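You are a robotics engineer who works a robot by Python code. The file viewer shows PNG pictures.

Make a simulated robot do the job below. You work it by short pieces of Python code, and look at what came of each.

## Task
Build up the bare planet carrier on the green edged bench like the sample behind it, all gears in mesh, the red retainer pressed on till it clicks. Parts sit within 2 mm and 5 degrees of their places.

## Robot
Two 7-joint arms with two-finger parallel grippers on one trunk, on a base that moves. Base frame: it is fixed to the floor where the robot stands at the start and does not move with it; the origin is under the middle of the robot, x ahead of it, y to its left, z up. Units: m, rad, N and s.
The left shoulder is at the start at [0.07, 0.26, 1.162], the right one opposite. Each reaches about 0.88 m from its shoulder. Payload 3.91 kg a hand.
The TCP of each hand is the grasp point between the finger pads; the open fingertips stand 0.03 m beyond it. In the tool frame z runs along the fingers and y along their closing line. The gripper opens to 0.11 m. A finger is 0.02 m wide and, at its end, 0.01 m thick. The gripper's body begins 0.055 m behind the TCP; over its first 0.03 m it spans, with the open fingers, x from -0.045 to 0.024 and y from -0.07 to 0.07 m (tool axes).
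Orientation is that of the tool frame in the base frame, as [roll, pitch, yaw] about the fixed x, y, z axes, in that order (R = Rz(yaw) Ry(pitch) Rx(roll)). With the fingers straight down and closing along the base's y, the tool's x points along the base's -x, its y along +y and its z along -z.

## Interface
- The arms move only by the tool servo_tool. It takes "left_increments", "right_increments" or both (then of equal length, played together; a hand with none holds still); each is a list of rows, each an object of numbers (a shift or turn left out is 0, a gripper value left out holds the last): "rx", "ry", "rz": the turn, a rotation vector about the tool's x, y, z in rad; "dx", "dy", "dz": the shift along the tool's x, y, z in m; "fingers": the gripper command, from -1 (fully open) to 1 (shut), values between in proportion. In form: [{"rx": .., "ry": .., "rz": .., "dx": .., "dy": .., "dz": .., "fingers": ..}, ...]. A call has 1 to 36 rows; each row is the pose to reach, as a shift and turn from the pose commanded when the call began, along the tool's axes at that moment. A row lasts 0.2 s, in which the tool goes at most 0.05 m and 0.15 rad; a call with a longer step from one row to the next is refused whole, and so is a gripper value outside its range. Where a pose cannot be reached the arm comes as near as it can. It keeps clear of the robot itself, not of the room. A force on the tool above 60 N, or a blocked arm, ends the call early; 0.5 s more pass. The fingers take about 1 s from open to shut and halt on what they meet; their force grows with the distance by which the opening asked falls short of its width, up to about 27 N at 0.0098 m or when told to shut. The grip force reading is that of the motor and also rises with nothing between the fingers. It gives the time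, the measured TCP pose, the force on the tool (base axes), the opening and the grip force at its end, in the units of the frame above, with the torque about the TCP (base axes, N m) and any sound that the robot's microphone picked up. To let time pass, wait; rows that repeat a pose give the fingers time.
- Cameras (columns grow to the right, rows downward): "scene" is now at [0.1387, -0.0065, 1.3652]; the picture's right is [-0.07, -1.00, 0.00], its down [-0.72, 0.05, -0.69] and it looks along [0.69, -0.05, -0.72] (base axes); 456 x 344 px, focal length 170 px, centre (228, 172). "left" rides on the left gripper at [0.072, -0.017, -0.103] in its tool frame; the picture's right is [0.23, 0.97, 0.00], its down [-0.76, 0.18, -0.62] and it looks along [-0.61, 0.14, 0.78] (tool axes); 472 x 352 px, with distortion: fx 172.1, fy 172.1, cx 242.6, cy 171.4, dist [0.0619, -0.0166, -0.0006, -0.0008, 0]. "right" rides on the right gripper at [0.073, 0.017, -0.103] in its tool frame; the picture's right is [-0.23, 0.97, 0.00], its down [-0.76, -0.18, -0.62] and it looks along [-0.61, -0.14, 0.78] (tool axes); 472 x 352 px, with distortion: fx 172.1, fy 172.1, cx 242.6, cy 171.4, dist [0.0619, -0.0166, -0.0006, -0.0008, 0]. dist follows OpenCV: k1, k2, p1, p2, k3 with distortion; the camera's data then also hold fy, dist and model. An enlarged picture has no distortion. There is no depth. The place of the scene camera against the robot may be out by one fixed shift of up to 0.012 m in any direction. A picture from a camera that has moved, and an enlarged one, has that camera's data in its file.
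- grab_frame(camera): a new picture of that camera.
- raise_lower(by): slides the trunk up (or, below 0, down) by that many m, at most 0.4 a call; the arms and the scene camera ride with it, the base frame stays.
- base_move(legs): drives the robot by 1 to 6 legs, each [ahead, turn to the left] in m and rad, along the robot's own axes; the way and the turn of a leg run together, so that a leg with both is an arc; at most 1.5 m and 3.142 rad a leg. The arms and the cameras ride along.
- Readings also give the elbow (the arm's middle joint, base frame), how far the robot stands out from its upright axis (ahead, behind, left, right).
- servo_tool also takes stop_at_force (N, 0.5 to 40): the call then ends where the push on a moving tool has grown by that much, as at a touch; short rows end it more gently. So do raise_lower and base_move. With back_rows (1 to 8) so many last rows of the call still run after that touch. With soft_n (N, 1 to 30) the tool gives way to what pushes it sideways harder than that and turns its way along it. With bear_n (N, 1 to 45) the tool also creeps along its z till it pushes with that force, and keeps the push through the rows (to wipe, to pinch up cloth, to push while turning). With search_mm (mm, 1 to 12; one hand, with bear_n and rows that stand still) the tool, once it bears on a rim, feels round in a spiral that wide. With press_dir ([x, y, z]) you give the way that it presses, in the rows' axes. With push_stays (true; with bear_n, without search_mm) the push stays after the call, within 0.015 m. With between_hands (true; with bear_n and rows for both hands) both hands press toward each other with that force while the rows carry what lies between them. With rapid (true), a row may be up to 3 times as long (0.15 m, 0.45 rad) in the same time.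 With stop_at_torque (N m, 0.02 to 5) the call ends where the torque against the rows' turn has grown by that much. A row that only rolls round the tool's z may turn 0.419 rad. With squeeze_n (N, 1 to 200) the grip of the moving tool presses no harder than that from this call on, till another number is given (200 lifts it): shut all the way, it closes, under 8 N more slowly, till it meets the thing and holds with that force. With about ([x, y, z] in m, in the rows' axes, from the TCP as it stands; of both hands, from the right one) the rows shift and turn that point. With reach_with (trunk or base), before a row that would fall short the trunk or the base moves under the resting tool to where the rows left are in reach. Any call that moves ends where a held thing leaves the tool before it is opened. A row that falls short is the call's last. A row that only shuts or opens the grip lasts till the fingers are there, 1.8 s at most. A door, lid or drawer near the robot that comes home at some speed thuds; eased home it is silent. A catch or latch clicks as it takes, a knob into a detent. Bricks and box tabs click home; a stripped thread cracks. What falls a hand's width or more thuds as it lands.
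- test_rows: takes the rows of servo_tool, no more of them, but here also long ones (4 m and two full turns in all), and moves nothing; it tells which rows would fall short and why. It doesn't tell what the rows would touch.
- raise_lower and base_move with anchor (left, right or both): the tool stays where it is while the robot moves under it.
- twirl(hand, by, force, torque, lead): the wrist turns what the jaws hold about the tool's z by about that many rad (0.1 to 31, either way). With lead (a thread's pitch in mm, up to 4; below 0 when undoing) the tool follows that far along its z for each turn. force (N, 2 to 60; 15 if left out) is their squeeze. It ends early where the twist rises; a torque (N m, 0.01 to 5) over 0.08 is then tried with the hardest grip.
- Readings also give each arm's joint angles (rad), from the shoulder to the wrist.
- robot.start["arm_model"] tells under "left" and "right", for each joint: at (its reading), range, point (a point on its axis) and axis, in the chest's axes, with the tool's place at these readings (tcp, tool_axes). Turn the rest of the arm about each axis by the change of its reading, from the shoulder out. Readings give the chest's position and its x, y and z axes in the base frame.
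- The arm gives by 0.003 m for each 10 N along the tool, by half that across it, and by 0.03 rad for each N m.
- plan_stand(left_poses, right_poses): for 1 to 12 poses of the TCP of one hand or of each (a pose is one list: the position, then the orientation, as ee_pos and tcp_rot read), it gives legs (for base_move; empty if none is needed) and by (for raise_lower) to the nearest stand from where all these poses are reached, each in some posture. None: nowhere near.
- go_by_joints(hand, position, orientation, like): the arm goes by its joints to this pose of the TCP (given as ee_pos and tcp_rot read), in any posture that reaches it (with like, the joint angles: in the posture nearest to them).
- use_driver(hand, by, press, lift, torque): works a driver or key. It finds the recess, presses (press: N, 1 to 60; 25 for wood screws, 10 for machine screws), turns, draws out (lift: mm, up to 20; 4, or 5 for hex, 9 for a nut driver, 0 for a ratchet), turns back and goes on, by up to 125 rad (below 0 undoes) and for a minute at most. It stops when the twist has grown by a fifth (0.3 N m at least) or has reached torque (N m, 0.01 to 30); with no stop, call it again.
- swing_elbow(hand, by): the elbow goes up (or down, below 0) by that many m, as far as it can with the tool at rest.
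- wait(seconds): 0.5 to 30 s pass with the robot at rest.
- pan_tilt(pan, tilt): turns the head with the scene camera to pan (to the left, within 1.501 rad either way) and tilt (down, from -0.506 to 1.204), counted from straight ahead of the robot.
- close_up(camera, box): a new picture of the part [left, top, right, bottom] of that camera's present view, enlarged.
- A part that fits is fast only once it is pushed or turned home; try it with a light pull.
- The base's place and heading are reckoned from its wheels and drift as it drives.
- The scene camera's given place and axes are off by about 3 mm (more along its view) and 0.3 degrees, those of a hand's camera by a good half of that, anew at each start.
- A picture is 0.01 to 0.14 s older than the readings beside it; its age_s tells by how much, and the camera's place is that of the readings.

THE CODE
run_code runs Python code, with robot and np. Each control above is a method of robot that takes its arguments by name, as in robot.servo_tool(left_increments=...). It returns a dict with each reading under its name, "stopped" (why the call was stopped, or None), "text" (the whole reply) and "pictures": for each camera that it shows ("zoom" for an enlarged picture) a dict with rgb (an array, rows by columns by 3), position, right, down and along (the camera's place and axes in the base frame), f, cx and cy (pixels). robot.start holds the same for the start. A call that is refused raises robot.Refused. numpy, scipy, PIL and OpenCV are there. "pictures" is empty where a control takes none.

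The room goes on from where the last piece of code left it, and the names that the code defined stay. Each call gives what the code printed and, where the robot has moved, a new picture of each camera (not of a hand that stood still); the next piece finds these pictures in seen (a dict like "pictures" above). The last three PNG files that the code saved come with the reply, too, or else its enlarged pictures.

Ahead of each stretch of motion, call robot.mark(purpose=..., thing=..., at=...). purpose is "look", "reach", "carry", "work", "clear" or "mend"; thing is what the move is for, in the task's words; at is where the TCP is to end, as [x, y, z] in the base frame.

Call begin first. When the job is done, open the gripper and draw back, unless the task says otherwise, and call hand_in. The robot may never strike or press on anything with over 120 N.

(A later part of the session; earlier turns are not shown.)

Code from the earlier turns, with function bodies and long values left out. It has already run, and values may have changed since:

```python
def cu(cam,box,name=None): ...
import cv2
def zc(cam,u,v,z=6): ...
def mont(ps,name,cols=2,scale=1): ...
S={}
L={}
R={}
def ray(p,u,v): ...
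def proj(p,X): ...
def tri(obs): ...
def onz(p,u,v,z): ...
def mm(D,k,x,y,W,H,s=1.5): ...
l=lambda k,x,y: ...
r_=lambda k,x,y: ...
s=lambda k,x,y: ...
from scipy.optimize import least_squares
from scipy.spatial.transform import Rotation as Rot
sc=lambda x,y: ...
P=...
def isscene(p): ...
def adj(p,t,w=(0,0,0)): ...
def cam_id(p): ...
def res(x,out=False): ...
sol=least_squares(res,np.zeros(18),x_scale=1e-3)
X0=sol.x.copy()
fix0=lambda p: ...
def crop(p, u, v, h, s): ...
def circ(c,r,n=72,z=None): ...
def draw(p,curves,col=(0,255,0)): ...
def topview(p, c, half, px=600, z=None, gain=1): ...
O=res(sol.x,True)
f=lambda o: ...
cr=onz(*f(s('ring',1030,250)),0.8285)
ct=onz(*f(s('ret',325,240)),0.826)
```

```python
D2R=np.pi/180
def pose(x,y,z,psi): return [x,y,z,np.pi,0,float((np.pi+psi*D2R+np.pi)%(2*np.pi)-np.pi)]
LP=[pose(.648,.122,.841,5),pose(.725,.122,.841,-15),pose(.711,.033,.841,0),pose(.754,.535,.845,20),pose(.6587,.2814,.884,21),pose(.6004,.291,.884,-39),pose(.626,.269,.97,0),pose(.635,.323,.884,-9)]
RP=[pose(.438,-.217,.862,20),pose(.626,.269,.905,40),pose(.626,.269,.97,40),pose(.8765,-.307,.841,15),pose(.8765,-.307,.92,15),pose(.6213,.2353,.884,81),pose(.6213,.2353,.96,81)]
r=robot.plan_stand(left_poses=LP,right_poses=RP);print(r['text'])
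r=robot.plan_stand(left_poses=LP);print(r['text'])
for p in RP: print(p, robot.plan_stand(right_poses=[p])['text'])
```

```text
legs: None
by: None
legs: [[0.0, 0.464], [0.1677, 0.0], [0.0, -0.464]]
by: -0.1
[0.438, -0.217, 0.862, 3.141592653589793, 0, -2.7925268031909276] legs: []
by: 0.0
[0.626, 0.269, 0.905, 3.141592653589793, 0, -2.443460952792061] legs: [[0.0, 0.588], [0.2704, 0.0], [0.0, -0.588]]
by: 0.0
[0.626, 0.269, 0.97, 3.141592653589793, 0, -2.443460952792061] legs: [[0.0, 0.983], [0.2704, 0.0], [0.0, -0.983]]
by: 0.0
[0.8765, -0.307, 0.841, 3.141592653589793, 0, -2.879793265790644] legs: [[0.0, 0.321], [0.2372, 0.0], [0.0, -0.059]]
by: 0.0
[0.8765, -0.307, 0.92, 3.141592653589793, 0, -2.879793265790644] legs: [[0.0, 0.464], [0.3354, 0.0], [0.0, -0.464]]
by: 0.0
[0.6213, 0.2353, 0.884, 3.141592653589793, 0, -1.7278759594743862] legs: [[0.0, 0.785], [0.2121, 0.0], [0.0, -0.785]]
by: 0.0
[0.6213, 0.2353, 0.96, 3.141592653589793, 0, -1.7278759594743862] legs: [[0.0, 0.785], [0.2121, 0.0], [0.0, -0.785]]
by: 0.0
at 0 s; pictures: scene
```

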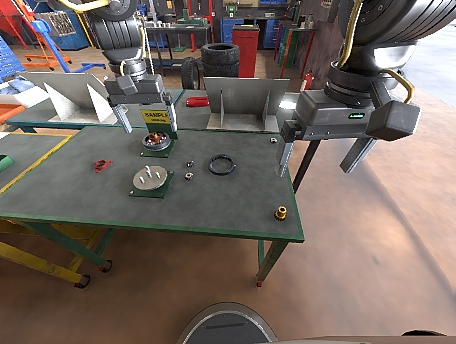

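```python
r=robot.plan_stand(left_poses=LP,right_poses=RP[1:]);print(r['text'])
AM=robot.start['arm_model']
def fk(h,q,allp=False):
    m=AM[h];Rm=np.eye(3);t=np.zeros(3);pts=[]
    for i in range(7):
        a=np.array(m['axis'][i]);a/=np.linalg.norm(a);p=np.array(m['point'][i])
        pts.append(Rm@p+t)
        Ri=cv2.Rodrigues(a*(q[i]-m['at'][i]))[0]
        t=t+Rm@(p-Ri@p);Rm=Rm@Ri
    out=(Rm@np.array(m['tcp'])+t,Rm@np.array(m['tool_axes']).T)
    return out+(np.array(pts),) if allp else out
def Rdown(psi): return Rot.from_euler('xyz',[np.pi,0,np.pi+psi*D2R]).as_matrix()
def ik(h,p,Rm,q0,chest):
    lo,hi=np.array(AM[h]['range']).T
    q0=np.clip(q0,lo+1e-3,hi-1e-3)
    def f(q):
        a,b=fk(h,q);return np.r_[a+chest-p,0.3*cv2.Rodrigues(b@Rm.T)[0].ravel(),0.003*(q-q0)]
    s_=least_squares(f,q0,bounds=(lo,hi));return s_.x,np.linalg.norm(s_.fun[:6])
for ch in ([.27,.14,1.16],[.27,.14,1.08]):
  for h,PP in(('left',LP),('right',RP)):
    q=np.array(AM[h]['at'])
    for p in PP:
        q1,e=ik(h,np.array(p[:3]),Rot.from_euler('xyz',p[3:]).as_matrix(),q,np.array(ch))
        print(h,np.array(p[:3]),q1.round(2),round(e,4),(fk(h,q1,1)[2][3]+ch).round(2))
sp=fix0(robot.start['pictures']['scene'])
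print('leg foot',onz(sp,259,286,0))
print('edge',onz(sp,0,219,.808),onz(sp,303,240,.808))
a=cu('scene',[150,200,340,344]);b=cu('scene',[0,180,217,344]);mont([a,b],'a.png',2,1.5)
```

```text
legs: None
by: None
left [0.648 0.122 0.841] [ 1.4  -0.02 -1.62  1.5  -1.47 -0.03  3.  ] 0.0986 [0.71 0.36 1.1 ]
left [0.725 0.122 0.841] [ 1.63 -0.06 -1.86  1.63 -1.28  0.04  3.  ] 0.0001 [0.72 0.35 1.17]
left [0.711 0.033 0.841] [ 1.49 -0.32 -1.68  1.15 -1.47  0.    3.  ] 0.0275 [0.69 0.25 1.13]
left [0.754 0.535 0.845] [ 1.85  0.88 -2.22  1.84 -1.11  0.06  2.84] 0.0001 [0.6  0.68 1.21]
left [0.6587 0.2814 0.884 ] [ 1.45  0.56 -1.54  1.87 -1.47  0.06  3.  ] 0.1296 [0.67 0.57 1.12]
left [0.6004 0.291  0.884 ] [ 1.92  0.25 -2.1   2.48 -1.04 -0.11  3.  ] 0.0002 [0.7  0.47 1.27]
left [0.626 0.269 0.97 ] [ 1.79  0.47 -1.61  2.08 -1.47  0.33  3.  ] 0.1044 [0.68 0.55 1.23]
left [0.635 0.323 0.884] [ 1.56  0.6  -1.63  2.27 -1.47  0.    3.  ] 0.047 [0.67 0.59 1.15]
right [ 0.438 -0.217  0.862] [ 1.55  0.42 -2.57  2.51 -1.08 -0.6  -3.  ] 0.1534 [ 0.69 -0.26  1.13]
right [0.626 0.269 0.905] [ 2.18 -0.4  -2.07  1.9  -0.66  0.26 -3.  ] 0.0465 [0.63 0.05 1.34]
right [0.626 0.269 0.97 ] [ 2.4  -0.4  -2.1   1.87 -0.49  0.46 -3.  ] 0.0295 [0.58 0.05 1.4 ]
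right [ 0.8765 -0.307   0.841 ] [ 1.96  0.38 -2.57  2.09 -1.04 -0.35 -3.  ] 0.2431 [ 0.68 -0.24  1.27]
right [ 0.8765 -0.307   0.92  ] [ 2.14  0.4  -2.57  2.16 -1.03 -0.23 -3.  ] 0.2438 [ 0.65 -0.25  1.33]
right [0.6213 0.2353 0.884 ] [ 1.79 -0.4  -1.73  2.46 -1.47 -0.26 -3.  ] 0.1649 [0.67 0.06 1.23]
right [0.6213 0.2353 0.96  ] [ 1.93 -0.4  -1.54  2.46 -1.47 -0.07 -3.  ] 0.1631 [0.65 0.06 1.28]
left [0.648 0.122 0.841] [ 1.68 -0.08 -1.69  1.47 -1.47  0.29  3.  ] 0.1143 [0.71 0.34 1.12]
left [0.725 0.122 0.841] [ 1.7  -0.03 -1.66  1.66 -1.47  0.13  3.  ] 0.0027 [0.71 0.36 1.13]
left [0.711 0.033 0.841] [ 1.72 -0.35 -1.72  1.15 -1.47  0.26  3.  ] 0.0405 [0.68 0.24 1.13]
left [0.754 0.535 0.845] [ 2.03  0.9  -2.18  1.9  -1.25  0.19  2.87] 0.0001 [0.58 0.68 1.18]
left [0.6587 0.2814 0.884 ] [ 1.8   0.49 -1.71  1.81 -1.47  0.39  3.  ] 0.1408 [0.68 0.55 1.15]
left [0.6004 0.291  0.884 ] [ 2.29  0.22 -2.2   2.51 -0.78  0.11  3.  ] 0.0009 [0.63 0.46 1.31]
left [0.626 0.269 0.97 ] [ 2.08  0.42 -1.67  2.03 -1.47  0.6   3.  ] 0.0993 [0.65 0.53 1.25]
left [0.635 0.323 0.884] [ 1.8   0.61 -1.61  2.28 -1.47  0.27  3.  ] 0.0559 [0.66 0.59 1.15]
right [ 0.438 -0.217  0.862] [ 1.99  0.43 -2.39  2.51 -1.02  0.08 -3.  ] 0.1956 [ 0.67 -0.26  1.2 ]
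right [0.626 0.269 0.905] [ 2.44 -0.4  -2.11  1.86 -0.45  0.51 -3.  ] 0.0256 [0.57 0.05 1.33]
right [0.626 0.269 0.97 ] [ 2.62 -0.4  -2.15  1.78 -0.3   0.72 -3.  ] 0.0088 [0.52 0.05 1.36]
right [ 0.8765 -0.307   0.841 ] [ 2.14  0.4  -2.57  2.16 -1.03 -0.22 -3.  ] 0.2438 [ 0.65 -0.25  1.25]
right [ 0.8765 -0.307   0.92  ] [ 2.32  0.41 -2.57  2.19 -1.   -0.08 -3.  ] 0.2501 [ 0.62 -0.25  1.3 ]
right [0.6213 0.2353 0.884 ] [ 1.94 -0.4  -1.53  2.46 -1.47 -0.06 -3.  ] 0.1633 [0.65 0.06 1.2 ]
right [0.6213 0.2353 0.96  ] [ 2.04 -0.33 -1.32  2.47 -1.47  0.13 -3.  ] 0.1713 [0.65 0.03 1.25]
leg foot [ 0.3686 -0.2344  0.    ]
edge [0.5051 0.781  0.808 ] [ 0.3483 -0.269   0.808 ]
at 0 s; pictures: scene, a.png
```

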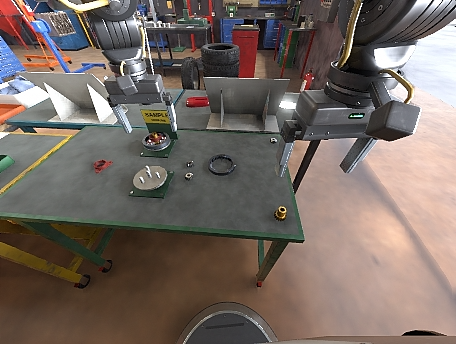

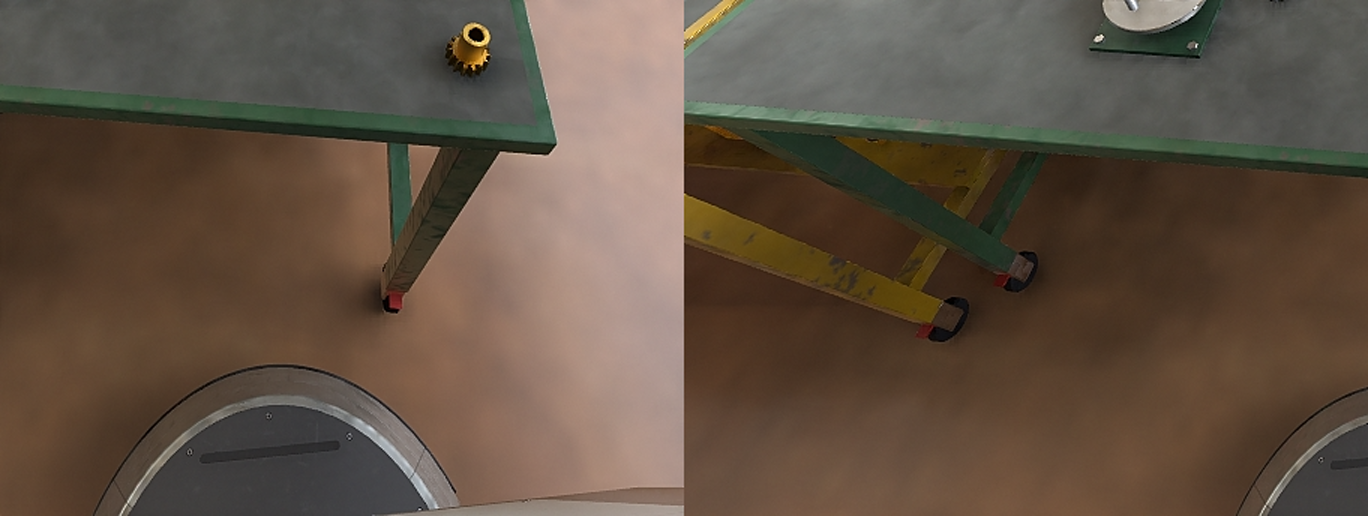

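```python
import time
def ikm(h,p,Rm,q0,st):
    # st = x,y,heading,chestz ; ik with joint-centering, returns q, err, margin
    Rz=Rot.from_euler('z',-st[2]).as_matrix()
    pl=Rz@(np.array(p)-[st[0],st[1],st[3]]);Rl=Rz@Rm
    lo,hi=np.array(AM[h]['range']).T
    q0=np.clip(q0,lo+1e-2,hi-1e-2)
    def f(q):
        a,b=fk(h,q);m=np.minimum(q-lo,hi-q)
        return np.r_[a-pl,0.3*cv2.Rodrigues(b@Rl.T)[0].ravel(),0.0005*(q-q0),0.01*np.maximum(0.5-m,0)]
    s_=least_squares(f,q0,bounds=(lo,hi),max_nfev=60);q=s_.x
    return q,np.linalg.norm(s_.fun[:6]),np.minimum(q-lo,hi-q)
t=time.time()
def seed(h,psi):
    q=np.array(AM[h]['at']);q[6]+=(psi if h=='left' else -psi)*D2R;return q
for st in ([.25,.14,0,1.16],[.25,.14,0,1.08],[.22,.1,0,1.1]):
  print(st)
  for h,PP in(('left',LP),('right',RP[1:])):
    for p in PP:
        q,e,m=ikm(h,p[:3],Rdown(-120),seed(h,-120),st)
        print(' ',h,np.array(p[:3]),q.round(2),round(e,4),m.min().round(2))
print(ikm('right',RP[0][:3],Rdown(-90),seed('right',-90),[0,0,0,1.16]))
print(time.time()-t,onz(sp,108,268,0))
```

```text
[0.25, 0.14, 0, 1.16]
  left [0.648 0.122 0.841] [ 1.78 -0.13 -2.04  1.87 -1.03  0.06  1.45] 0.0001 0.27
  left [0.725 0.122 0.841] [ 1.77 -0.12 -2.08  1.6  -1.04  0.18  1.19] 0.0001 0.28
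  left [0.711 0.033 0.841] [ 1.75 -0.35 -2.06  1.36 -1.06  0.27  1.21] 0.0002 0.06
  left [0.754 0.535 0.845] [ 1.82  0.85 -2.18  1.76 -1.13  0.08  0.35] 0.0001 0.34
  left [0.6587 0.2814 0.884 ] [ 1.92  0.29 -2.12  2.2  -1.02  0.03  1.3 ] 0.0001 0.31
  left [0.6004 0.291  0.884 ] [ 1.93  0.27 -2.12  2.41 -1.01 -0.08  1.5 ] 0.0002 0.1
  left [0.626 0.269 0.97 ] [ 2.18  0.26 -2.07  2.34 -0.95  0.22  1.47] 0.0001 0.18
  left [0.635 0.323 0.884] [ 1.93  0.4  -2.14  2.33 -1.04 -0.03  1.3 ] 0.0001 0.19
  right [0.626 0.269 0.905] [ 1.93 -0.39 -1.93  1.64 -1.05  0.3  -0.57] 0.0002 0.01
  right [0.626 0.269 0.97 ] [ 2.1  -0.36 -1.87  1.66 -1.02  0.45 -0.55] 0.0002 0.04
  right [ 0.8765 -0.307   0.841 ] [ 1.69  0.6  -2.19  0.99 -1.14  0.38 -2.18] 0.0001 0.32
  right [ 0.8765 -0.307   0.92  ] [ 1.87  0.6  -2.27  1.05 -1.22  0.47 -2.17] 0.0001 0.24
  right [0.6213 0.2353 0.884 ] [ 1.88 -0.32 -1.95  1.76 -1.05  0.2  -0.55] 0.0002 0.09
  right [0.6213 0.2353 0.96  ] [ 2.07 -0.28 -1.88  1.8  -1.02  0.37 -0.51] 0.0001 0.12
[0.25, 0.14, 0, 1.08]
  left [0.648 0.122 0.841] [ 1.98 -0.1  -1.97  1.94 -1.01  0.23  1.5 ] 0.0001 0.3
  left [0.725 0.122 0.841] [ 1.96 -0.1  -2.05  1.67 -1.01  0.34  1.25] 0.0001 0.3
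  left [0.711 0.033 0.841] [ 1.95 -0.33 -2.02  1.44 -1.04  0.43  1.27] 0.0002 0.08
  left [0.754 0.535 0.845] [ 2.04  0.84 -2.24  1.82 -1.2   0.22  0.39] 0.0001 0.26
  left [0.6587 0.2814 0.884 ] [ 2.14  0.31 -2.09  2.24 -0.99  0.24  1.33] 0.0001 0.28
  left [0.6004 0.291  0.884 ] [ 2.19  0.3  -2.08  2.46 -0.94  0.16  1.53] 0.0002 0.06
  left [0.626 0.269 0.97 ] [ 2.36  0.32 -1.98  2.3  -0.97  0.47  1.45] 0.0001 0.21
  left [0.635 0.323 0.884] [ 2.16  0.42 -2.11  2.37 -1.01  0.19  1.33] 0.0002 0.14
  right [0.626 0.269 0.905] [ 2.14 -0.35 -1.86  1.66 -1.02  0.48 -0.55] 0.0002 0.05
  right [0.626 0.269 0.97 ] [ 2.29 -0.32 -1.83  1.64 -1.    0.64 -0.56] 0.0002 0.08
  right [ 0.8765 -0.307   0.841 ] [ 1.87  0.6  -2.27  1.05 -1.22  0.47 -2.17] 0.0001 0.24
  right [ 0.8765 -0.307   0.92  ] [ 2.02  0.55 -2.36  1.03 -1.31  0.6  -2.21] 0.0002 0.16
  right [0.6213 0.2353 0.884 ] [ 2.08 -0.28 -1.87  1.8  -1.02  0.38 -0.51] 0.0001 0.12
  right [0.6213 0.2353 0.96  ] [ 2.26 -0.24 -1.82  1.78 -1.    0.57 -0.52] 0.0001 0.16
[0.22, 0.1, 0, 1.1]
  left [0.648 0.122 0.841] [ 1.94 -0.01 -2.05  1.93 -1.    0.19  1.38] 0.0 0.39
  left [0.725 0.122 0.841] [ 1.91 -0.02 -2.09  1.64 -1.02  0.31  1.13] 0.0001 0.38
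  left [0.711 0.033 0.841] [ 1.89 -0.24 -2.07  1.44 -1.04  0.38  1.18] 0.0001 0.16
  left [0.754 0.535 0.845] [ 1.96  0.85 -2.23  1.61 -1.2   0.24  0.2 ] 0.0001 0.27
  left [0.6587 0.2814 0.884 ] [ 2.08  0.41 -2.13  2.16 -1.04  0.2   1.15] 0.0001 0.35
  left [0.6004 0.291  0.884 ] [ 2.11  0.44 -2.12  2.39 -1.02  0.12  1.33] 0.0002 0.12
  left [0.626 0.269 0.97 ] [ 2.32  0.4  -2.09  2.26 -0.99  0.42  1.28] 0.0001 0.25
  left [0.635 0.323 0.884] [ 2.1   0.53 -2.15  2.28 -1.06  0.16  1.13] 0.0001 0.23
  right [0.626 0.269 0.905] [ 1.87 -0.4  -1.68  1.38 -1.37  0.31 -0.82] 0.0114 0.0
  right [0.626 0.269 0.97 ] [ 2.1  -0.4  -1.74  1.38 -1.26  0.54 -0.79] 0.0092 0.0
  right [ 0.8765 -0.307   0.841 ] [ 1.79  0.46 -2.26  0.9  -1.21  0.52 -2.16] 0.0002 0.26
  right [ 0.8765 -0.307   0.92  ] [ 1.94  0.43 -2.36  0.89 -1.28  0.65 -2.19] 0.0003 0.19
  right [0.6213 0.2353 0.884 ] [ 2.02 -0.38 -1.93  1.56 -1.04  0.43 -0.64] 0.0002 0.02
  right [0.6213 0.2353 0.96  ] [ 2.21 -0.35 -1.89  1.55 -1.01  0.6  -0.63] 0.0002 0.05
(array([ 1.8594,  0.5023, -2.154 ,  2.1299, -1.0669, -0.0075, -1.5909]), np.float64(6.118657182202168e-05), array([1.1076, 0.9037, 0.4117, 0.3834, 0.3992, 1.9996, 1.4111]))
1.4170870780944824 [0.5603 0.8268 0.    ]
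at 0 s; pictures: none, as the robot has not moved
```

```python
LP2=[(.648,.122,.841),(.725,.122,.841),(.725,.122,.95),(.754,.535,.845),(.754,.535,.95),(.6587,.2814,.884),(.6004,.291,.884),(.6004,.291,.96),(.711,.033,.841)]
RP2=[(.626,.269,.905),(.626,.269,.98),(.8765,-.307,.841),(.8765,-.307,.92),(.6213,.2353,.884),(.711,-.076,.841),(.668,.234,.884),(.668,.234,.96)]
for st in ([.23,.09,.2,1.16],[.24,.1,.17,1.16],[.24,.11,.17,1.16],[.24,.1,.22,1.16],[.24,.1,.17,1.1]):
  print(st)
  for h,PP in(('left',LP2),('right',RP2)):
    o=[ikm(h,p,Rdown(-110),seed(h,-110),st) for p in PP]
    print(' ',h,[(round(e,3).item(),m.min().round(2).item(),int(m.argmin()),round(q[6],1).item()) for q,e,m in o])
for z in(.1,.2,.3):print(onz(sp,225,302,z),onz(sp,177,343,z),onz(sp,277,338,z))
def polar(p,c,z,r0,r1,n=720,nr=12):
    a=np.arange(n)*2*np.pi/n;rr=np.linspace(r0,r1,nr)
    A,Rr=np.meshgrid(a,rr)
    X=np.c_[(c[0]+Rr*np.cos(A)).ravel(),(c[1]+Rr*np.sin(A)).ravel(),np.full(A.size,z)]
    uv=(proj(p,X)-.5).astype(np.float32)
    return cv2.remap(p['rgb'],uv[:,0].reshape(nr,n),uv[:,1].reshape(nr,n),cv2.INTER_CUBIC)
def spokes(c,z,N,ph,r0,r1):
    return [np.array([[c[0]+r*np.cos(a),c[1]+r*np.sin(a),z] for r in(r0,r1)]) for a in ph*D2R+np.arange(N)*2*np.pi/N]
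c=O['sun']
cur=spokes(c,.828,15,-90,.016,.0207)+[circ(c,.0125),circ(c,.0158,z=.828),circ(c,.0125,z=.828),circ(c,.0207,z=.810)]
ims=[]
for p in(fix0(R['sun']),fix0(S['sun'])):
    u,v=proj(p,[c[0],c[1],.83])[0];ims.append(draw(crop(p,u,v,65,6),cur))
mont(ims,'e.png')
```

```text
[0.23, 0.09, 0.2, 1.16]
  left [(0.0, 0.2, 1, 1.4), (0.0, 0.15, 1, 1.1), (0.0, 0.17, 1, 1.2), (0.0, 0.36, 4, 0.3), (0.0, 0.29, 4, 0.3), (0.0, 0.45, 2, 1.2), (0.0, 0.32, 3, 1.3), (0.0, 0.28, 3, 1.4), (0.007, 0.0, 1, 0.9)]
  right [(0.0, 0.11, 1, -0.7), (0.0, 0.13, 1, -0.7), (0.0, 0.31, 4, -2.2), (0.0, 0.21, 4, -2.2), (0.0, 0.18, 1, -0.6), (0.0, 0.38, 4, -1.2), (0.0, 0.21, 1, -0.8), (0.0, 0.23, 1, -0.8)]
[0.24, 0.1, 0.17, 1.16]
  left [(0.0, 0.2, 1, 1.4), (0.0, 0.17, 1, 1.2), (0.0, 0.2, 1, 1.2), (0.0, 0.36, 4, 0.3), (0.0, 0.29, 4, 0.4), (0.0, 0.45, 2, 1.2), (0.0, 0.26, 3, 1.4), (0.0, 0.22, 3, 1.4), (0.002, 0.0, 1, 1.0)]
  right [(0.0, 0.09, 1, -0.7), (0.0, 0.12, 1, -0.6), (0.0, 0.32, 4, -2.2), (0.0, 0.21, 4, -2.2), (0.0, 0.16, 1, -0.6), (0.0, 0.38, 4, -1.2), (0.0, 0.19, 1, -0.8), (0.0, 0.22, 1, -0.7)]
[0.24, 0.11, 0.17, 1.16]
  left [(0.0, 0.18, 1, 1.4), (0.0, 0.15, 1, 1.2), (0.0, 0.17, 1, 1.2), (0.0, 0.37, 4, 0.4), (0.0, 0.3, 4, 0.4), (0.0, 0.46, 2, 1.3), (0.0, 0.27, 3, 1.4), (0.0, 0.23, 3, 1.5), (0.008, 0.0, 1, 1.0)]
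  right [(0.0, 0.12, 1, -0.7), (0.0, 0.15, 1, -0.6), (0.0, 0.31, 4, -2.2), (0.0, 0.21, 4, -2.2), (0.0, 0.19, 1, -0.6), (0.0, 0.38, 4, -1.2), (0.0, 0.22, 1, -0.8), (0.0, 0.24, 1, -0.7)]
[0.24, 0.1, 0.22, 1.16]
  left [(0.0, 0.15, 1, 1.4), (0.0, 0.11, 1, 1.1), (0.0, 0.13, 1, 1.2), (0.0, 0.37, 4, 0.3), (0.0, 0.31, 4, 0.3), (0.0, 0.46, 2, 1.2), (0.0, 0.31, 3, 1.4), (0.0, 0.27, 3, 1.4), (0.017, 0.0, 1, 0.9)]
  right [(0.0, 0.15, 1, -0.6), (0.0, 0.17, 1, -0.6), (0.0, 0.3, 4, -2.2), (0.0, 0.19, 4, -2.2), (0.0, 0.21, 1, -0.6), (0.0, 0.34, 3, -1.2), (0.0, 0.25, 1, -0.7), (0.0, 0.27, 1, -0.7)]
[0.24, 0.1, 0.17, 1.1]
  left [(0.0, 0.22, 1, 1.5), (0.0, 0.19, 1, 1.2), (0.0, 0.2, 1, 1.2), (0.0, 0.32, 4, 0.4), (0.0, 0.25, 4, 0.3), (0.0, 0.45, 3, 1.3), (0.0, 0.22, 3, 1.4), (0.0, 0.23, 3, 1.4), (0.002, 0.0, 1, 1.1)]
  right [(0.0, 0.12, 1, -0.6), (0.0, 0.14, 1, -0.7), (0.0, 0.24, 4, -2.2), (0.0, 0.14, 4, -2.2), (0.0, 0.19, 1, -0.6), (0.0, 0.32, 3, -1.1), (0.0, 0.21, 1, -0.7), (0.0, 0.23, 1, -0.7)]
[ 0.2884 -0.0007  0.1   ] [0.1364 0.2608 0.1   ] [ 0.1146 -0.2658  0.1   ]
[ 0.2768 -0.0013  0.2   ] [0.1369 0.2395 0.2   ] [ 0.1168 -0.2454  0.2   ]
[ 0.2653 -0.0019  0.3   ] [0.1373 0.2182 0.3   ] [ 0.119 -0.225  0.3  ]
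at 0 s; pictures: e.png
```

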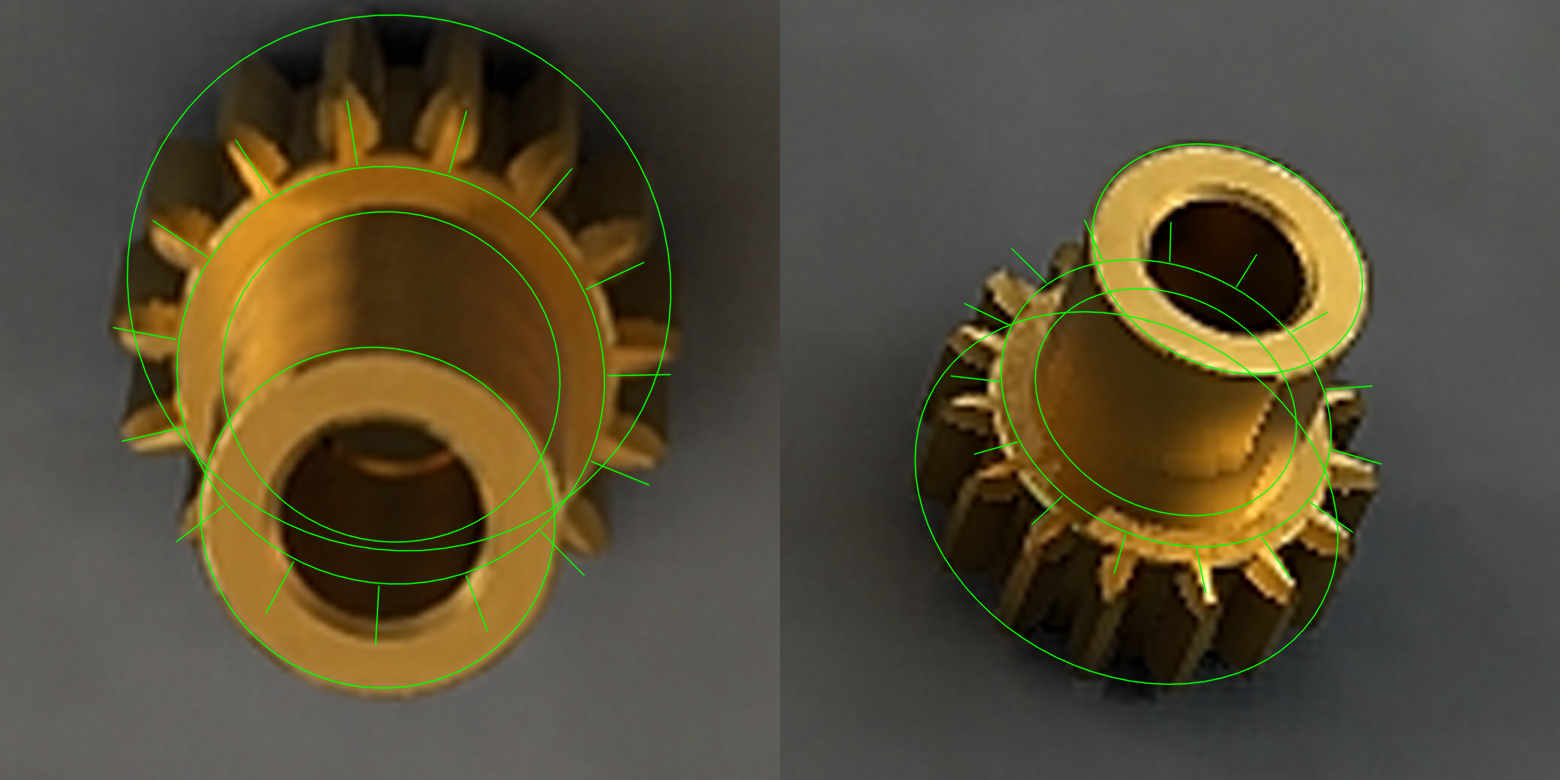

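```python
ST=dict(robot.start)
def upd(r):
    ST.update({k:v for k,v in r.items() if k not in('pictures',)});return r
def cur(h): return np.array(ST[h+'_ee_pos']),Rot.from_euler('xyz',ST[h+'_tcp_rot']).as_matrix()
def psi_of(Rm):
    a=np.degrees(np.arctan2(-Rm[1,0],-Rm[0,0]));return a if a<45 else a-360
fw=lambda w:float(np.clip(1-2*w/0.11,-1,1))
def plan(h,wps,w=None,vmax=.045,wmax=.135,blend=.04,acc=.35,wspan=(0,.7),Rend=None,w0=None):
    # wps: list of (x,y,z,psi); returns rows
    p0,R0=cur(h);ps0=psi_of(R0)
    k=vmax/wmax*D2R
    Pn=[np.r_[p0,ps0*k]]+[np.r_[a[:3],a[3]*k] for a in wps]
    pts=[Pn[0]]
    for i in range(1,len(Pn)-1):
        a,b,c=Pn[i-1],Pn[i],Pn[i+1]
        la,lc=np.linalg.norm(b-a),np.linalg.norm(c-b)
        A=b+(a-b)/la*min(blend,la*.5);C=b+(c-b)/lc*min(blend,lc*.5)
        for t in np.linspace(0,1,12): pts.append((1-t)**2*A+2*t*(1-t)*b+t*t*C)
    pts.append(Pn[-1]);pts=np.array(pts);d=np.diff(pts,axis=0)
    sl=np.r_[0,np.cumsum(np.maximum(np.linalg.norm(d[:,:3],axis=1),abs(d[:,3]))+1e-9)]/vmax
    for n in range(1,60):
        i=np.arange(n);v=np.minimum(1,acc*np.minimum(i+1,(n-i)*.8))
        if v.sum()>=sl[-1]:break
    ss=np.cumsum(v)/v.sum()*sl[-1]
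    tilt0=Rot.from_matrix(R0@Rdown(ps0).T).as_rotvec()
    tilt1=np.zeros(3) if Rend is None else np.array(Rend)
    rows=[];w0=ST[h+'_grip_width'] if w0 is None else w0
    for j,s_ in enumerate(ss):
        q=np.array([np.interp(s_,sl,pts[:,m]) for m in range(4)]);fr=s_/sl[-1]
        Rm=Rot.from_rotvec(tilt0*(1-fr)+tilt1*fr).as_matrix()@Rdown(q[3]/k)
        dp=R0.T@(q[:3]-p0);rv=Rot.from_matrix(R0.T@Rm).as_rotvec()
        row=dict(zip(('dx','dy','dz','rx','ry','rz'),map(float,np.r_[dp,rv])))
        if w is not None and (j+1)/n>wspan[0]: row['fingers']=fw(w)
        rows.append(row)
    return rows
def show(h,r=None):
    p,Rm=cur(h);print(h,p,'psi %.2f'%psi_of(Rm),'zax',Rm[:2,2],'F',ST[h+'_contact_force'],'M',ST[h+'_moment'],'w',ST[h+'_grip_width'],'g',ST[h+'_grasp_force'],'q',ST[h+'_joint angles'],'stop',ST['stopped'],'t',ST['time_s'])
    if r is not None:
        for k_ in r:
            if k_ not in robot.start: print('   ',k_,r[k_])
def servo(h,rows,**kw):
    r=upd(robot.servo_tool(**{h+'_increments':rows},**kw));show(h,r);return r
def go(h,wps,test=False,kw={},**k):
    rows=plan(h,wps,**k)
    if test: print(len(rows),robot.test_rows(**{h+'_increments':rows})['text']);return
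    return servo(h,rows,**kw)
def zat(cam,X,z=6):
    p=robot.grab_frame(camera=cam)['pictures'][cam]
    u,v=proj(p,X)[0];return zc(cam,u,v,z)
c=O['sun']
wp=[(c[0],c[1],.98,-45),(c[0],c[1],.905,-45)]
go('right',wp,w=.05,test=True)
```

```text
10 every row is in reach
at 0 s; pictures: scene
```

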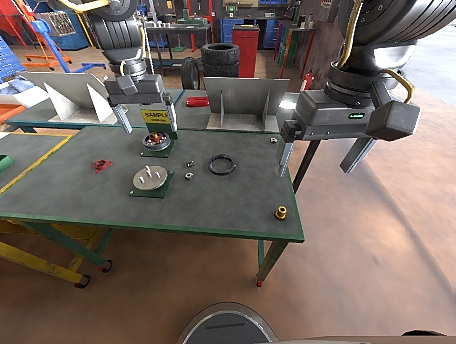

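```python
robot.mark(purpose='reach',thing='sun gear',at=[float(c[0]),float(c[1]),.862])
r=go('right',wp,w=.05)
print(r['text'])
A1=zat('right',[c[0],c[1],.838],4);A2=zat('scene',[c[0],c[1],.86],6)
cs=spokes(c,.8265,15,-87,.016,.0207)+[circ(c,.0125),circ(c,.016,z=.8265),circ(c,.0207,z=.8085)]
mont([draw(crop(A1,236,176,175,2.2),cs),draw(crop(fix0(A2),228,172,170,2.2),cs)],'e1.png')
```

```text
right [ 0.4382 -0.2183  0.9032] psi -45.07 zax [-0.0025  0.0017] F [0.3, 0.9, 0.3] M [0.01, -0.04, 0.02] w 0.0504 g 0.0 q [1.895, 0.541, -2.039, 2.159, -1.173, 0.075, -2.36] stop None t 2.4
    right joints allow a turn about the tool's z of [5.236, -0.524]
time_s: 2.4
left_ee_pos: [0.5615, 0.1661, 1.1378]
left_tcp_rot: [3.14, 0.001, 3.141]
left_contact_force: [-0.3, -0.2, 0.6]
left_moment: [-0.03, 0.02, -0.01]
left_grip_width: 0.1099
left_grasp_force: 0.0
left_joint angles: [2.25, 0.236, -2.007, 1.395, -1.459, 0.689, 2.621]
left_elbow: [0.3709, 0.3221, 1.3905]
right_ee_pos: [0.4382, -0.2183, 0.9032]
right_tcp_rot: [-3.141, -0.003, 2.355]
right_contact_force: [0.3, 0.9, 0.3]
right_moment: [0.01, -0.04, 0.02]
right_grip_width: 0.0504
right_grasp_force: 0.0
right_joint angles: [1.895, 0.541, -2.039, 2.159, -1.173, 0.075, -2.36]
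right_elbow: [0.3953, -0.431, 1.2582]
right joints allow a turn about the tool's z of: [5.236, -0.524]
trunk travel left (down, up): [-0.672, 0.268]
robot x, y, heading: [0.0016, -0.0027, -0.0]
stands out: [0.616, 0.284, 0.4, 0.507]
chest position: [0.001, 0.0003, 1.1632]
chest axes: [[1.0, 0.0, -0.0003], [0.0, 1.0, -0.0001], [0.0003, 0.0001, 1.0]]
head pan, tilt: [-0.073, 0.805]
at 3 s; pictures: scene, right, e1.png
```

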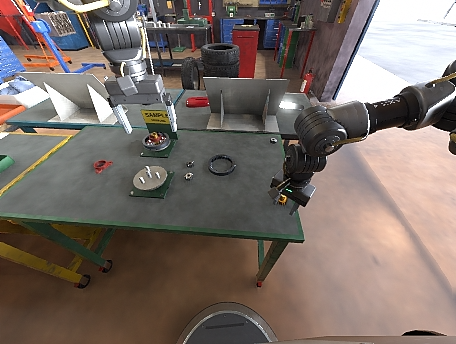

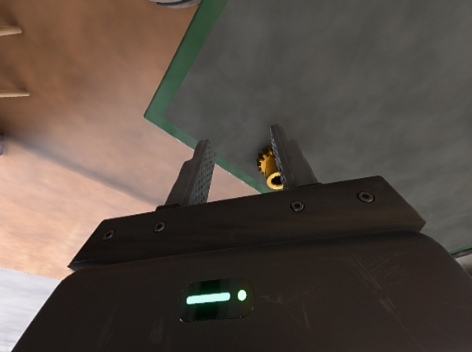

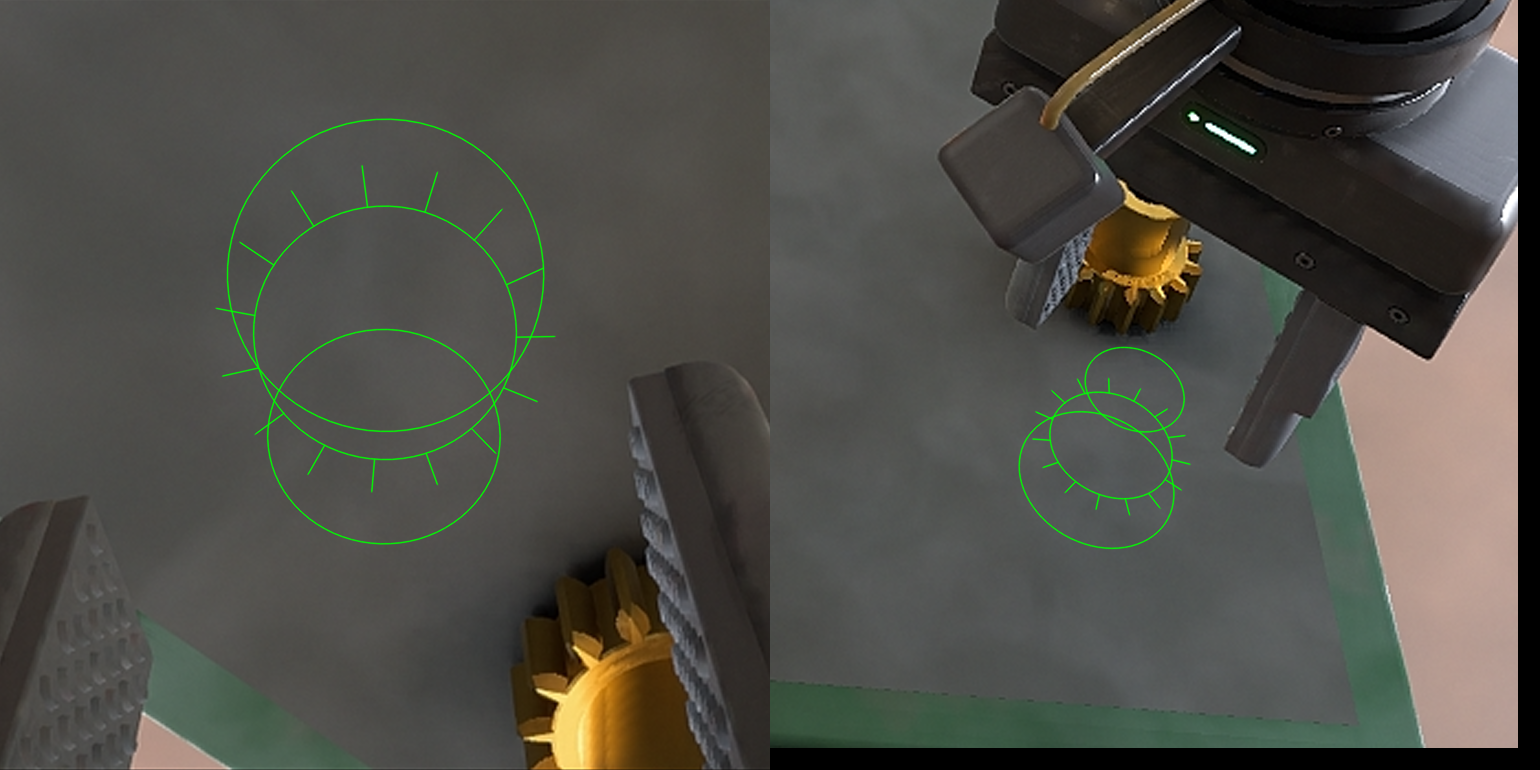

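```python
A1=zc('right',272,170,4);A2=zc('scene',283,200,6)
S2={n:zc('scene',u,v) for n,(u,v) in dict(ret=(102,166),ring=(221,164),pl=(189,170),far=(273,140),car=(151,180)).items()}
mont([crop(A1,236,176,175,2),crop(A2,228,172,175,2)],'e2.png')
mont([((S2[k]['rgb'].astype(int)+S[k]['rgb'])//2).astype(np.uint8) for k in S2],'e3.png',3)
```

```text
at 3 s; pictures: e2.png, e3.png
```

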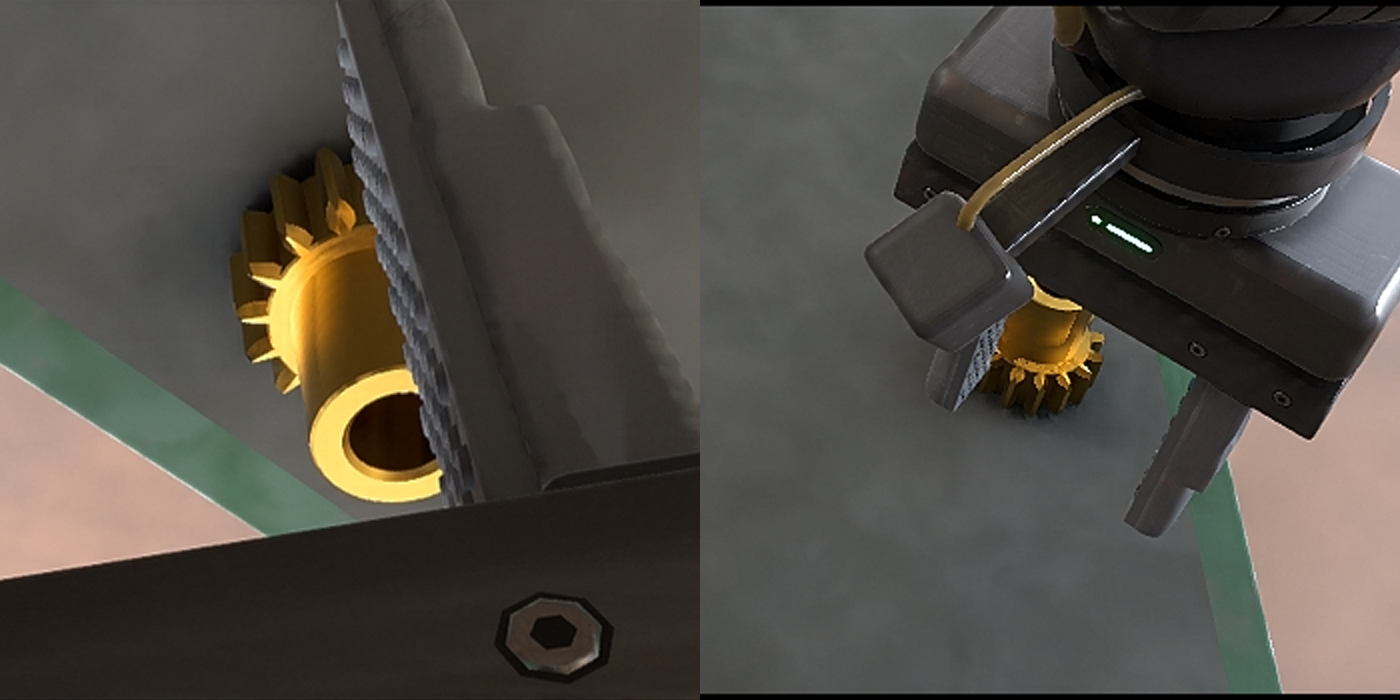

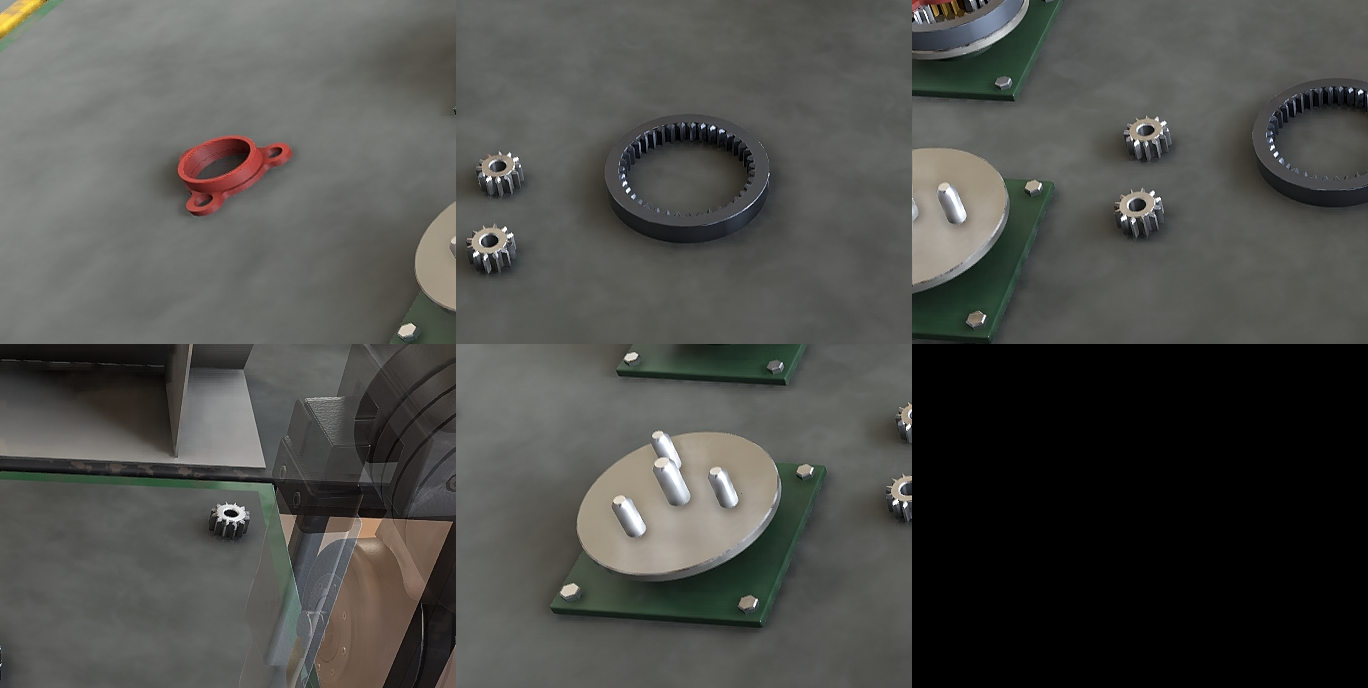

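```python
from scipy.ndimage import map_coordinates,gaussian_filter
def edges(p,X,N,sr=4,sig=.7):
    # X 3D points, N 3D normals (outward). returns measured uv, image normals, strength
    uv=proj(p,X);T=np.cross([0,0,1.],N);t=proj(p,X+1e-4*T)-uv;t/=np.linalg.norm(t,axis=1)[:,None]
    n=np.c_[t[:,1],-t[:,0]];d=np.arange(-sr,sr+.01,.25)
    im=gaussian_filter(p['rgb'].astype(float),(sig,sig,0))
    U=uv[:,None,:]+d[None,:,None]*n[:,None,:]-.5
    pr=np.stack([map_coordinates(im[...,c_],[U[...,1],U[...,0]],order=3,mode='nearest') for c_ in range(3)],-1)
    g=np.linalg.norm(np.gradient(pr,axis=1),axis=2)*4
    k=(g*np.exp(-.5*(d/(sr*1.0))**2)).argmax(1)
    st=g[np.arange(len(k)),k]*(k>0)*(k<len(d)-1)
    return uv+d[k][:,None]*n,n,st
def fitcirc(p,c,r,arcs=((0,360),),sr=4,fixr=False,thr=4,it=3):
    a=np.concatenate([np.arange(x,y,3.) for x,y in arcs])*D2R;N=np.c_[np.cos(a),np.sin(a),0*a];z=c[2];x=np.array([c[0],c[1],r])
    for i in range(it):
        m,n,st=edges(p,np.r_[x[:2],z]+x[2]*N,N,max(sr/(1+i),1.5));ok=st>thr
        fn=lambda y:np.r_[((proj(p,np.r_[y[:2],z]+y[2]*N)-m)*n).sum(1)[ok]]
        if fixr: s_=least_squares(lambda y:fn(np.r_[y,r]),x[:2],loss='cauchy',f_scale=.4,x_scale=1e-3);x=np.r_[s_.x,r]
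        else: s_=least_squares(fn,x,loss='cauchy',f_scale=.4,x_scale=1e-3);x=s_.x
    return np.r_[x[:2],z],round(float(x[2]),5),round(float(np.median(abs(s_.fun))),2),int(ok.sum())
def ob(p,X): return (p,*proj(p,X)[0])
cc=crop(A1,236,176,175,2)
c1=onz(cc,394,434,.8543);print(c1)
o=fitcirc(A1,c1,.0125,arcs=((130,360),));print(o)
print(fitcirc(R['sun'],O['sun'],.0125),fitcirc(S['sun'],onz(*s('sun',355,1259),.8543),.0125))
c=o[0]
cs=spokes(c,.8265,15,-87,.016,.0207)+[circ(c,.0125),circ(c,.016,z=.8265),circ(c,.0207,z=.8085)]
mont([draw(cc,cs),draw(crop(fix0(A2),228,172,70,5),cs)],'e1.png')
```

```text
[ 0.5044 -0.247   0.8543]
(array([ 0.5058, -0.247 ,  0.8543]), 0.01304, 0.22, 77)
(array([ 0.4388, -0.217 ,  0.8543]), 0.01263, 0.24, 120) (array([ 0.4365, -0.2157,  0.8543]), 0.01268, 0.25, 120)
at 3 s; pictures: e1.png
```

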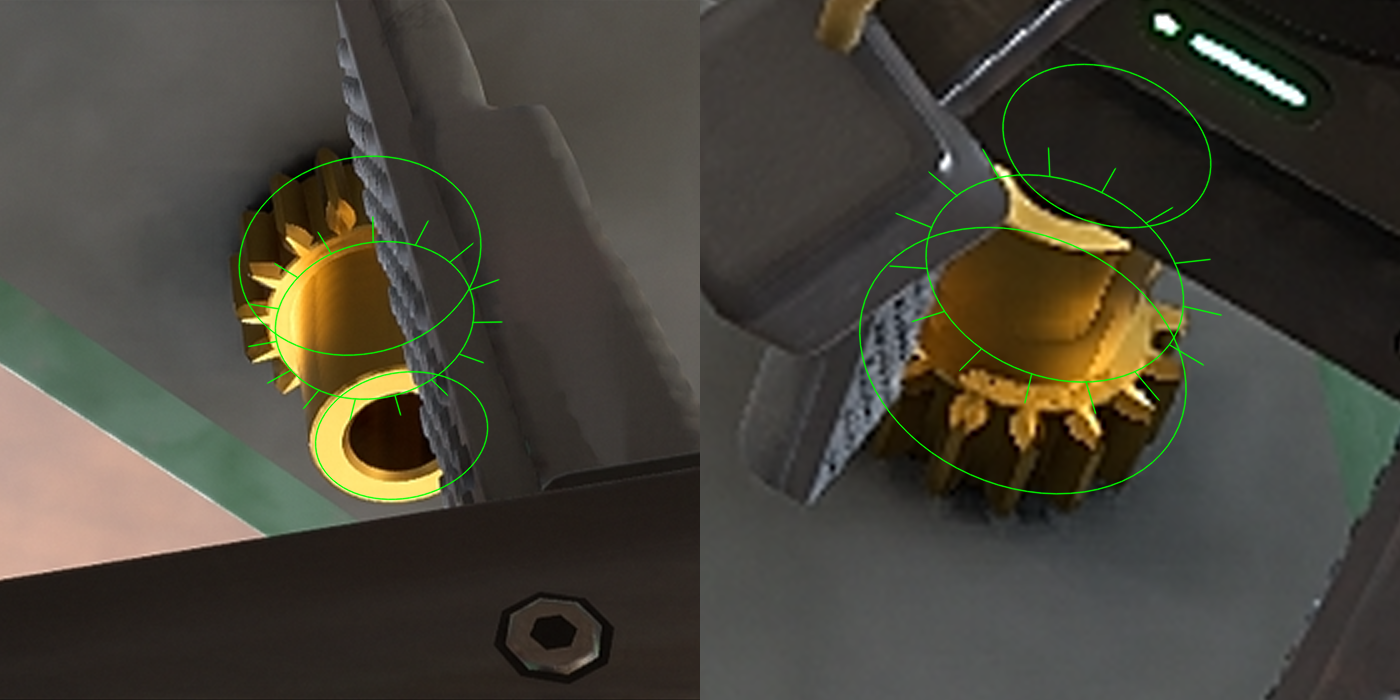

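```python
robot.mark(purpose='reach',thing='sun gear',at=[.502,-.245,.865])
ob1=ob(A1,c)
r=go('right',[(.502,-.245,.898,-45)])
B1=zat('right',[.502,-.245,.842],4);B2=zat('scene',[.502,-.245,.84],6)
mont([crop(B1,236,176,175,2),crop(B2,228,172,87.5,4)],'e2.png')
```

```text
right [ 0.5034 -0.2433  0.898 ] psi -44.95 zax [0.0018 0.0018] F [0.8, -0.4, 0.1] M [0.01, 0.02, 0.01] w 0.0504 g 0.0 q [1.888, 0.552, -2.091, 1.904, -1.155, 0.143, -2.615] stop None t 4.0
    right joints allow a turn about the tool's z of [5.585, -0.349]
at 4 s; pictures: scene, right, e2.png
```

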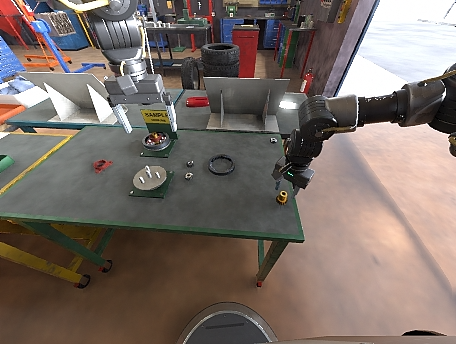

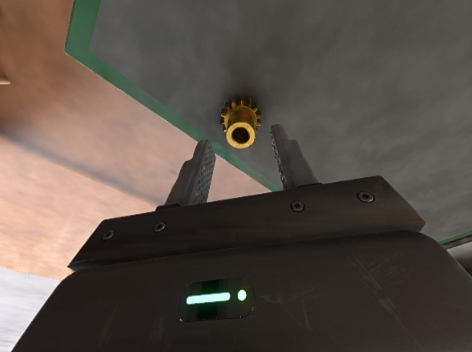

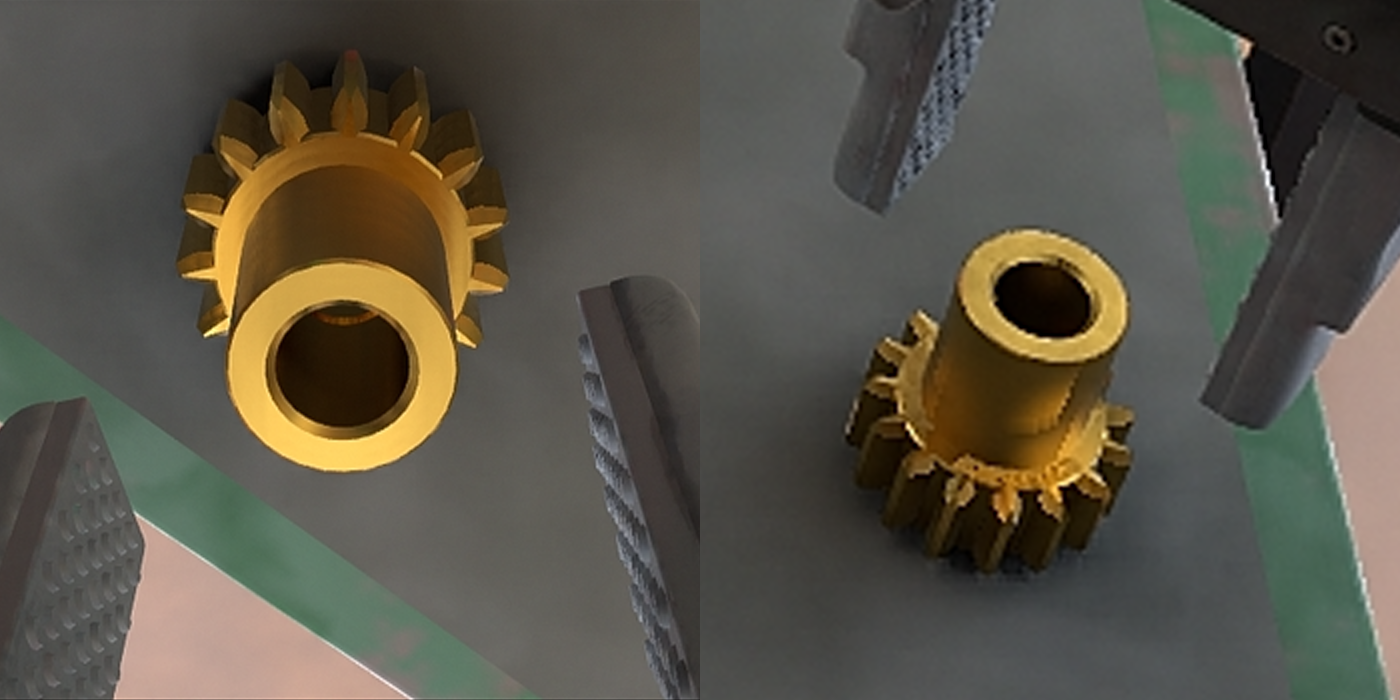

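```python
cb=crop(B1,236,176,175,2);cs2=crop(B2,228,172,87.5,4)
for z in (.8543,.857,.860):
    o1=fitcirc(A1,onz(cc,396,434,z),.0127,arcs=((130,360),),fixr=True)
    o2=fitcirc(B1,onz(cb,343,366,z),.0127);o3=fitcirc(fix0(B2),onz(fix0(cs2),343,296,z),.0127)
    print(o1,o2,o3,sep='\n');print()
print(tri([ob(A1,o1[0]),ob(B1,o2[0])]),tri([ob(fix0(B2),o3[0]),ob(B1,o2[0])]))
p,Rm=cur('right')
for u,v in((84,397),(144,540),(577,291)):
    print(Rm.T@(onz(cb,u,v,p[2]-.03)-p))
print(Rm.T@(tri([(cb,84,397),(fix0(cs2),500,399)])[0]-p),Rm.T@(tri([(cb,577,291),(fix0(cs2),183,216)])[0]-p))
print(Rm.T@(B1['position']-p),Rm.T@B1['right'],Rm.T@B1['down'],Rm.T@B1['along'])
```

```text
(array([ 0.5053, -0.2473,  0.8543]), 0.0127, 0.5, 76)
(array([ 0.5001, -0.2432,  0.8543]), 0.01311, 0.03, 115)
(array([ 0.5025, -0.2419,  0.8543]), 0.01246, 0.24, 120)

(array([ 0.5038, -0.2455,  0.857 ]), 0.0127, 0.33, 77)
(array([ 0.4994, -0.242 ,  0.857 ]), 0.01286, 0.01, 115)
(array([ 0.5006, -0.2407,  0.857 ]), 0.01238, 0.24, 120)

(array([ 0.5018, -0.2434,  0.86  ]), 0.0127, 0.49, 76)
(array([ 0.4986, -0.2407,  0.86  ]), 0.01259, 0.01, 115)
(array([ 0.4985, -0.2393,  0.86  ]), 0.01232, 0.23, 120)

(array([ 0.4964, -0.238 ,  0.8678]), [np.float64(0.6), np.float64(0.6)]) (array([ 0.4985, -0.2399,  0.8601]), [np.float64(0.7), np.float64(0.7)])
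[ 0.0127 -0.0278  0.0299]
[-0.006  -0.0275  0.0299]
[0.0125 0.0244 0.0301]
[ 0.012  -0.0283  0.0328] [0.0093 0.025  0.0372]
[ 0.0738  0.0164 -0.1017] [-0.2286  0.9735  0.0009] [-0.762  -0.1784 -0.6225] [-0.6058 -0.1429  0.7826]
at 4 s; pictures: none, as the robot has not moved
```

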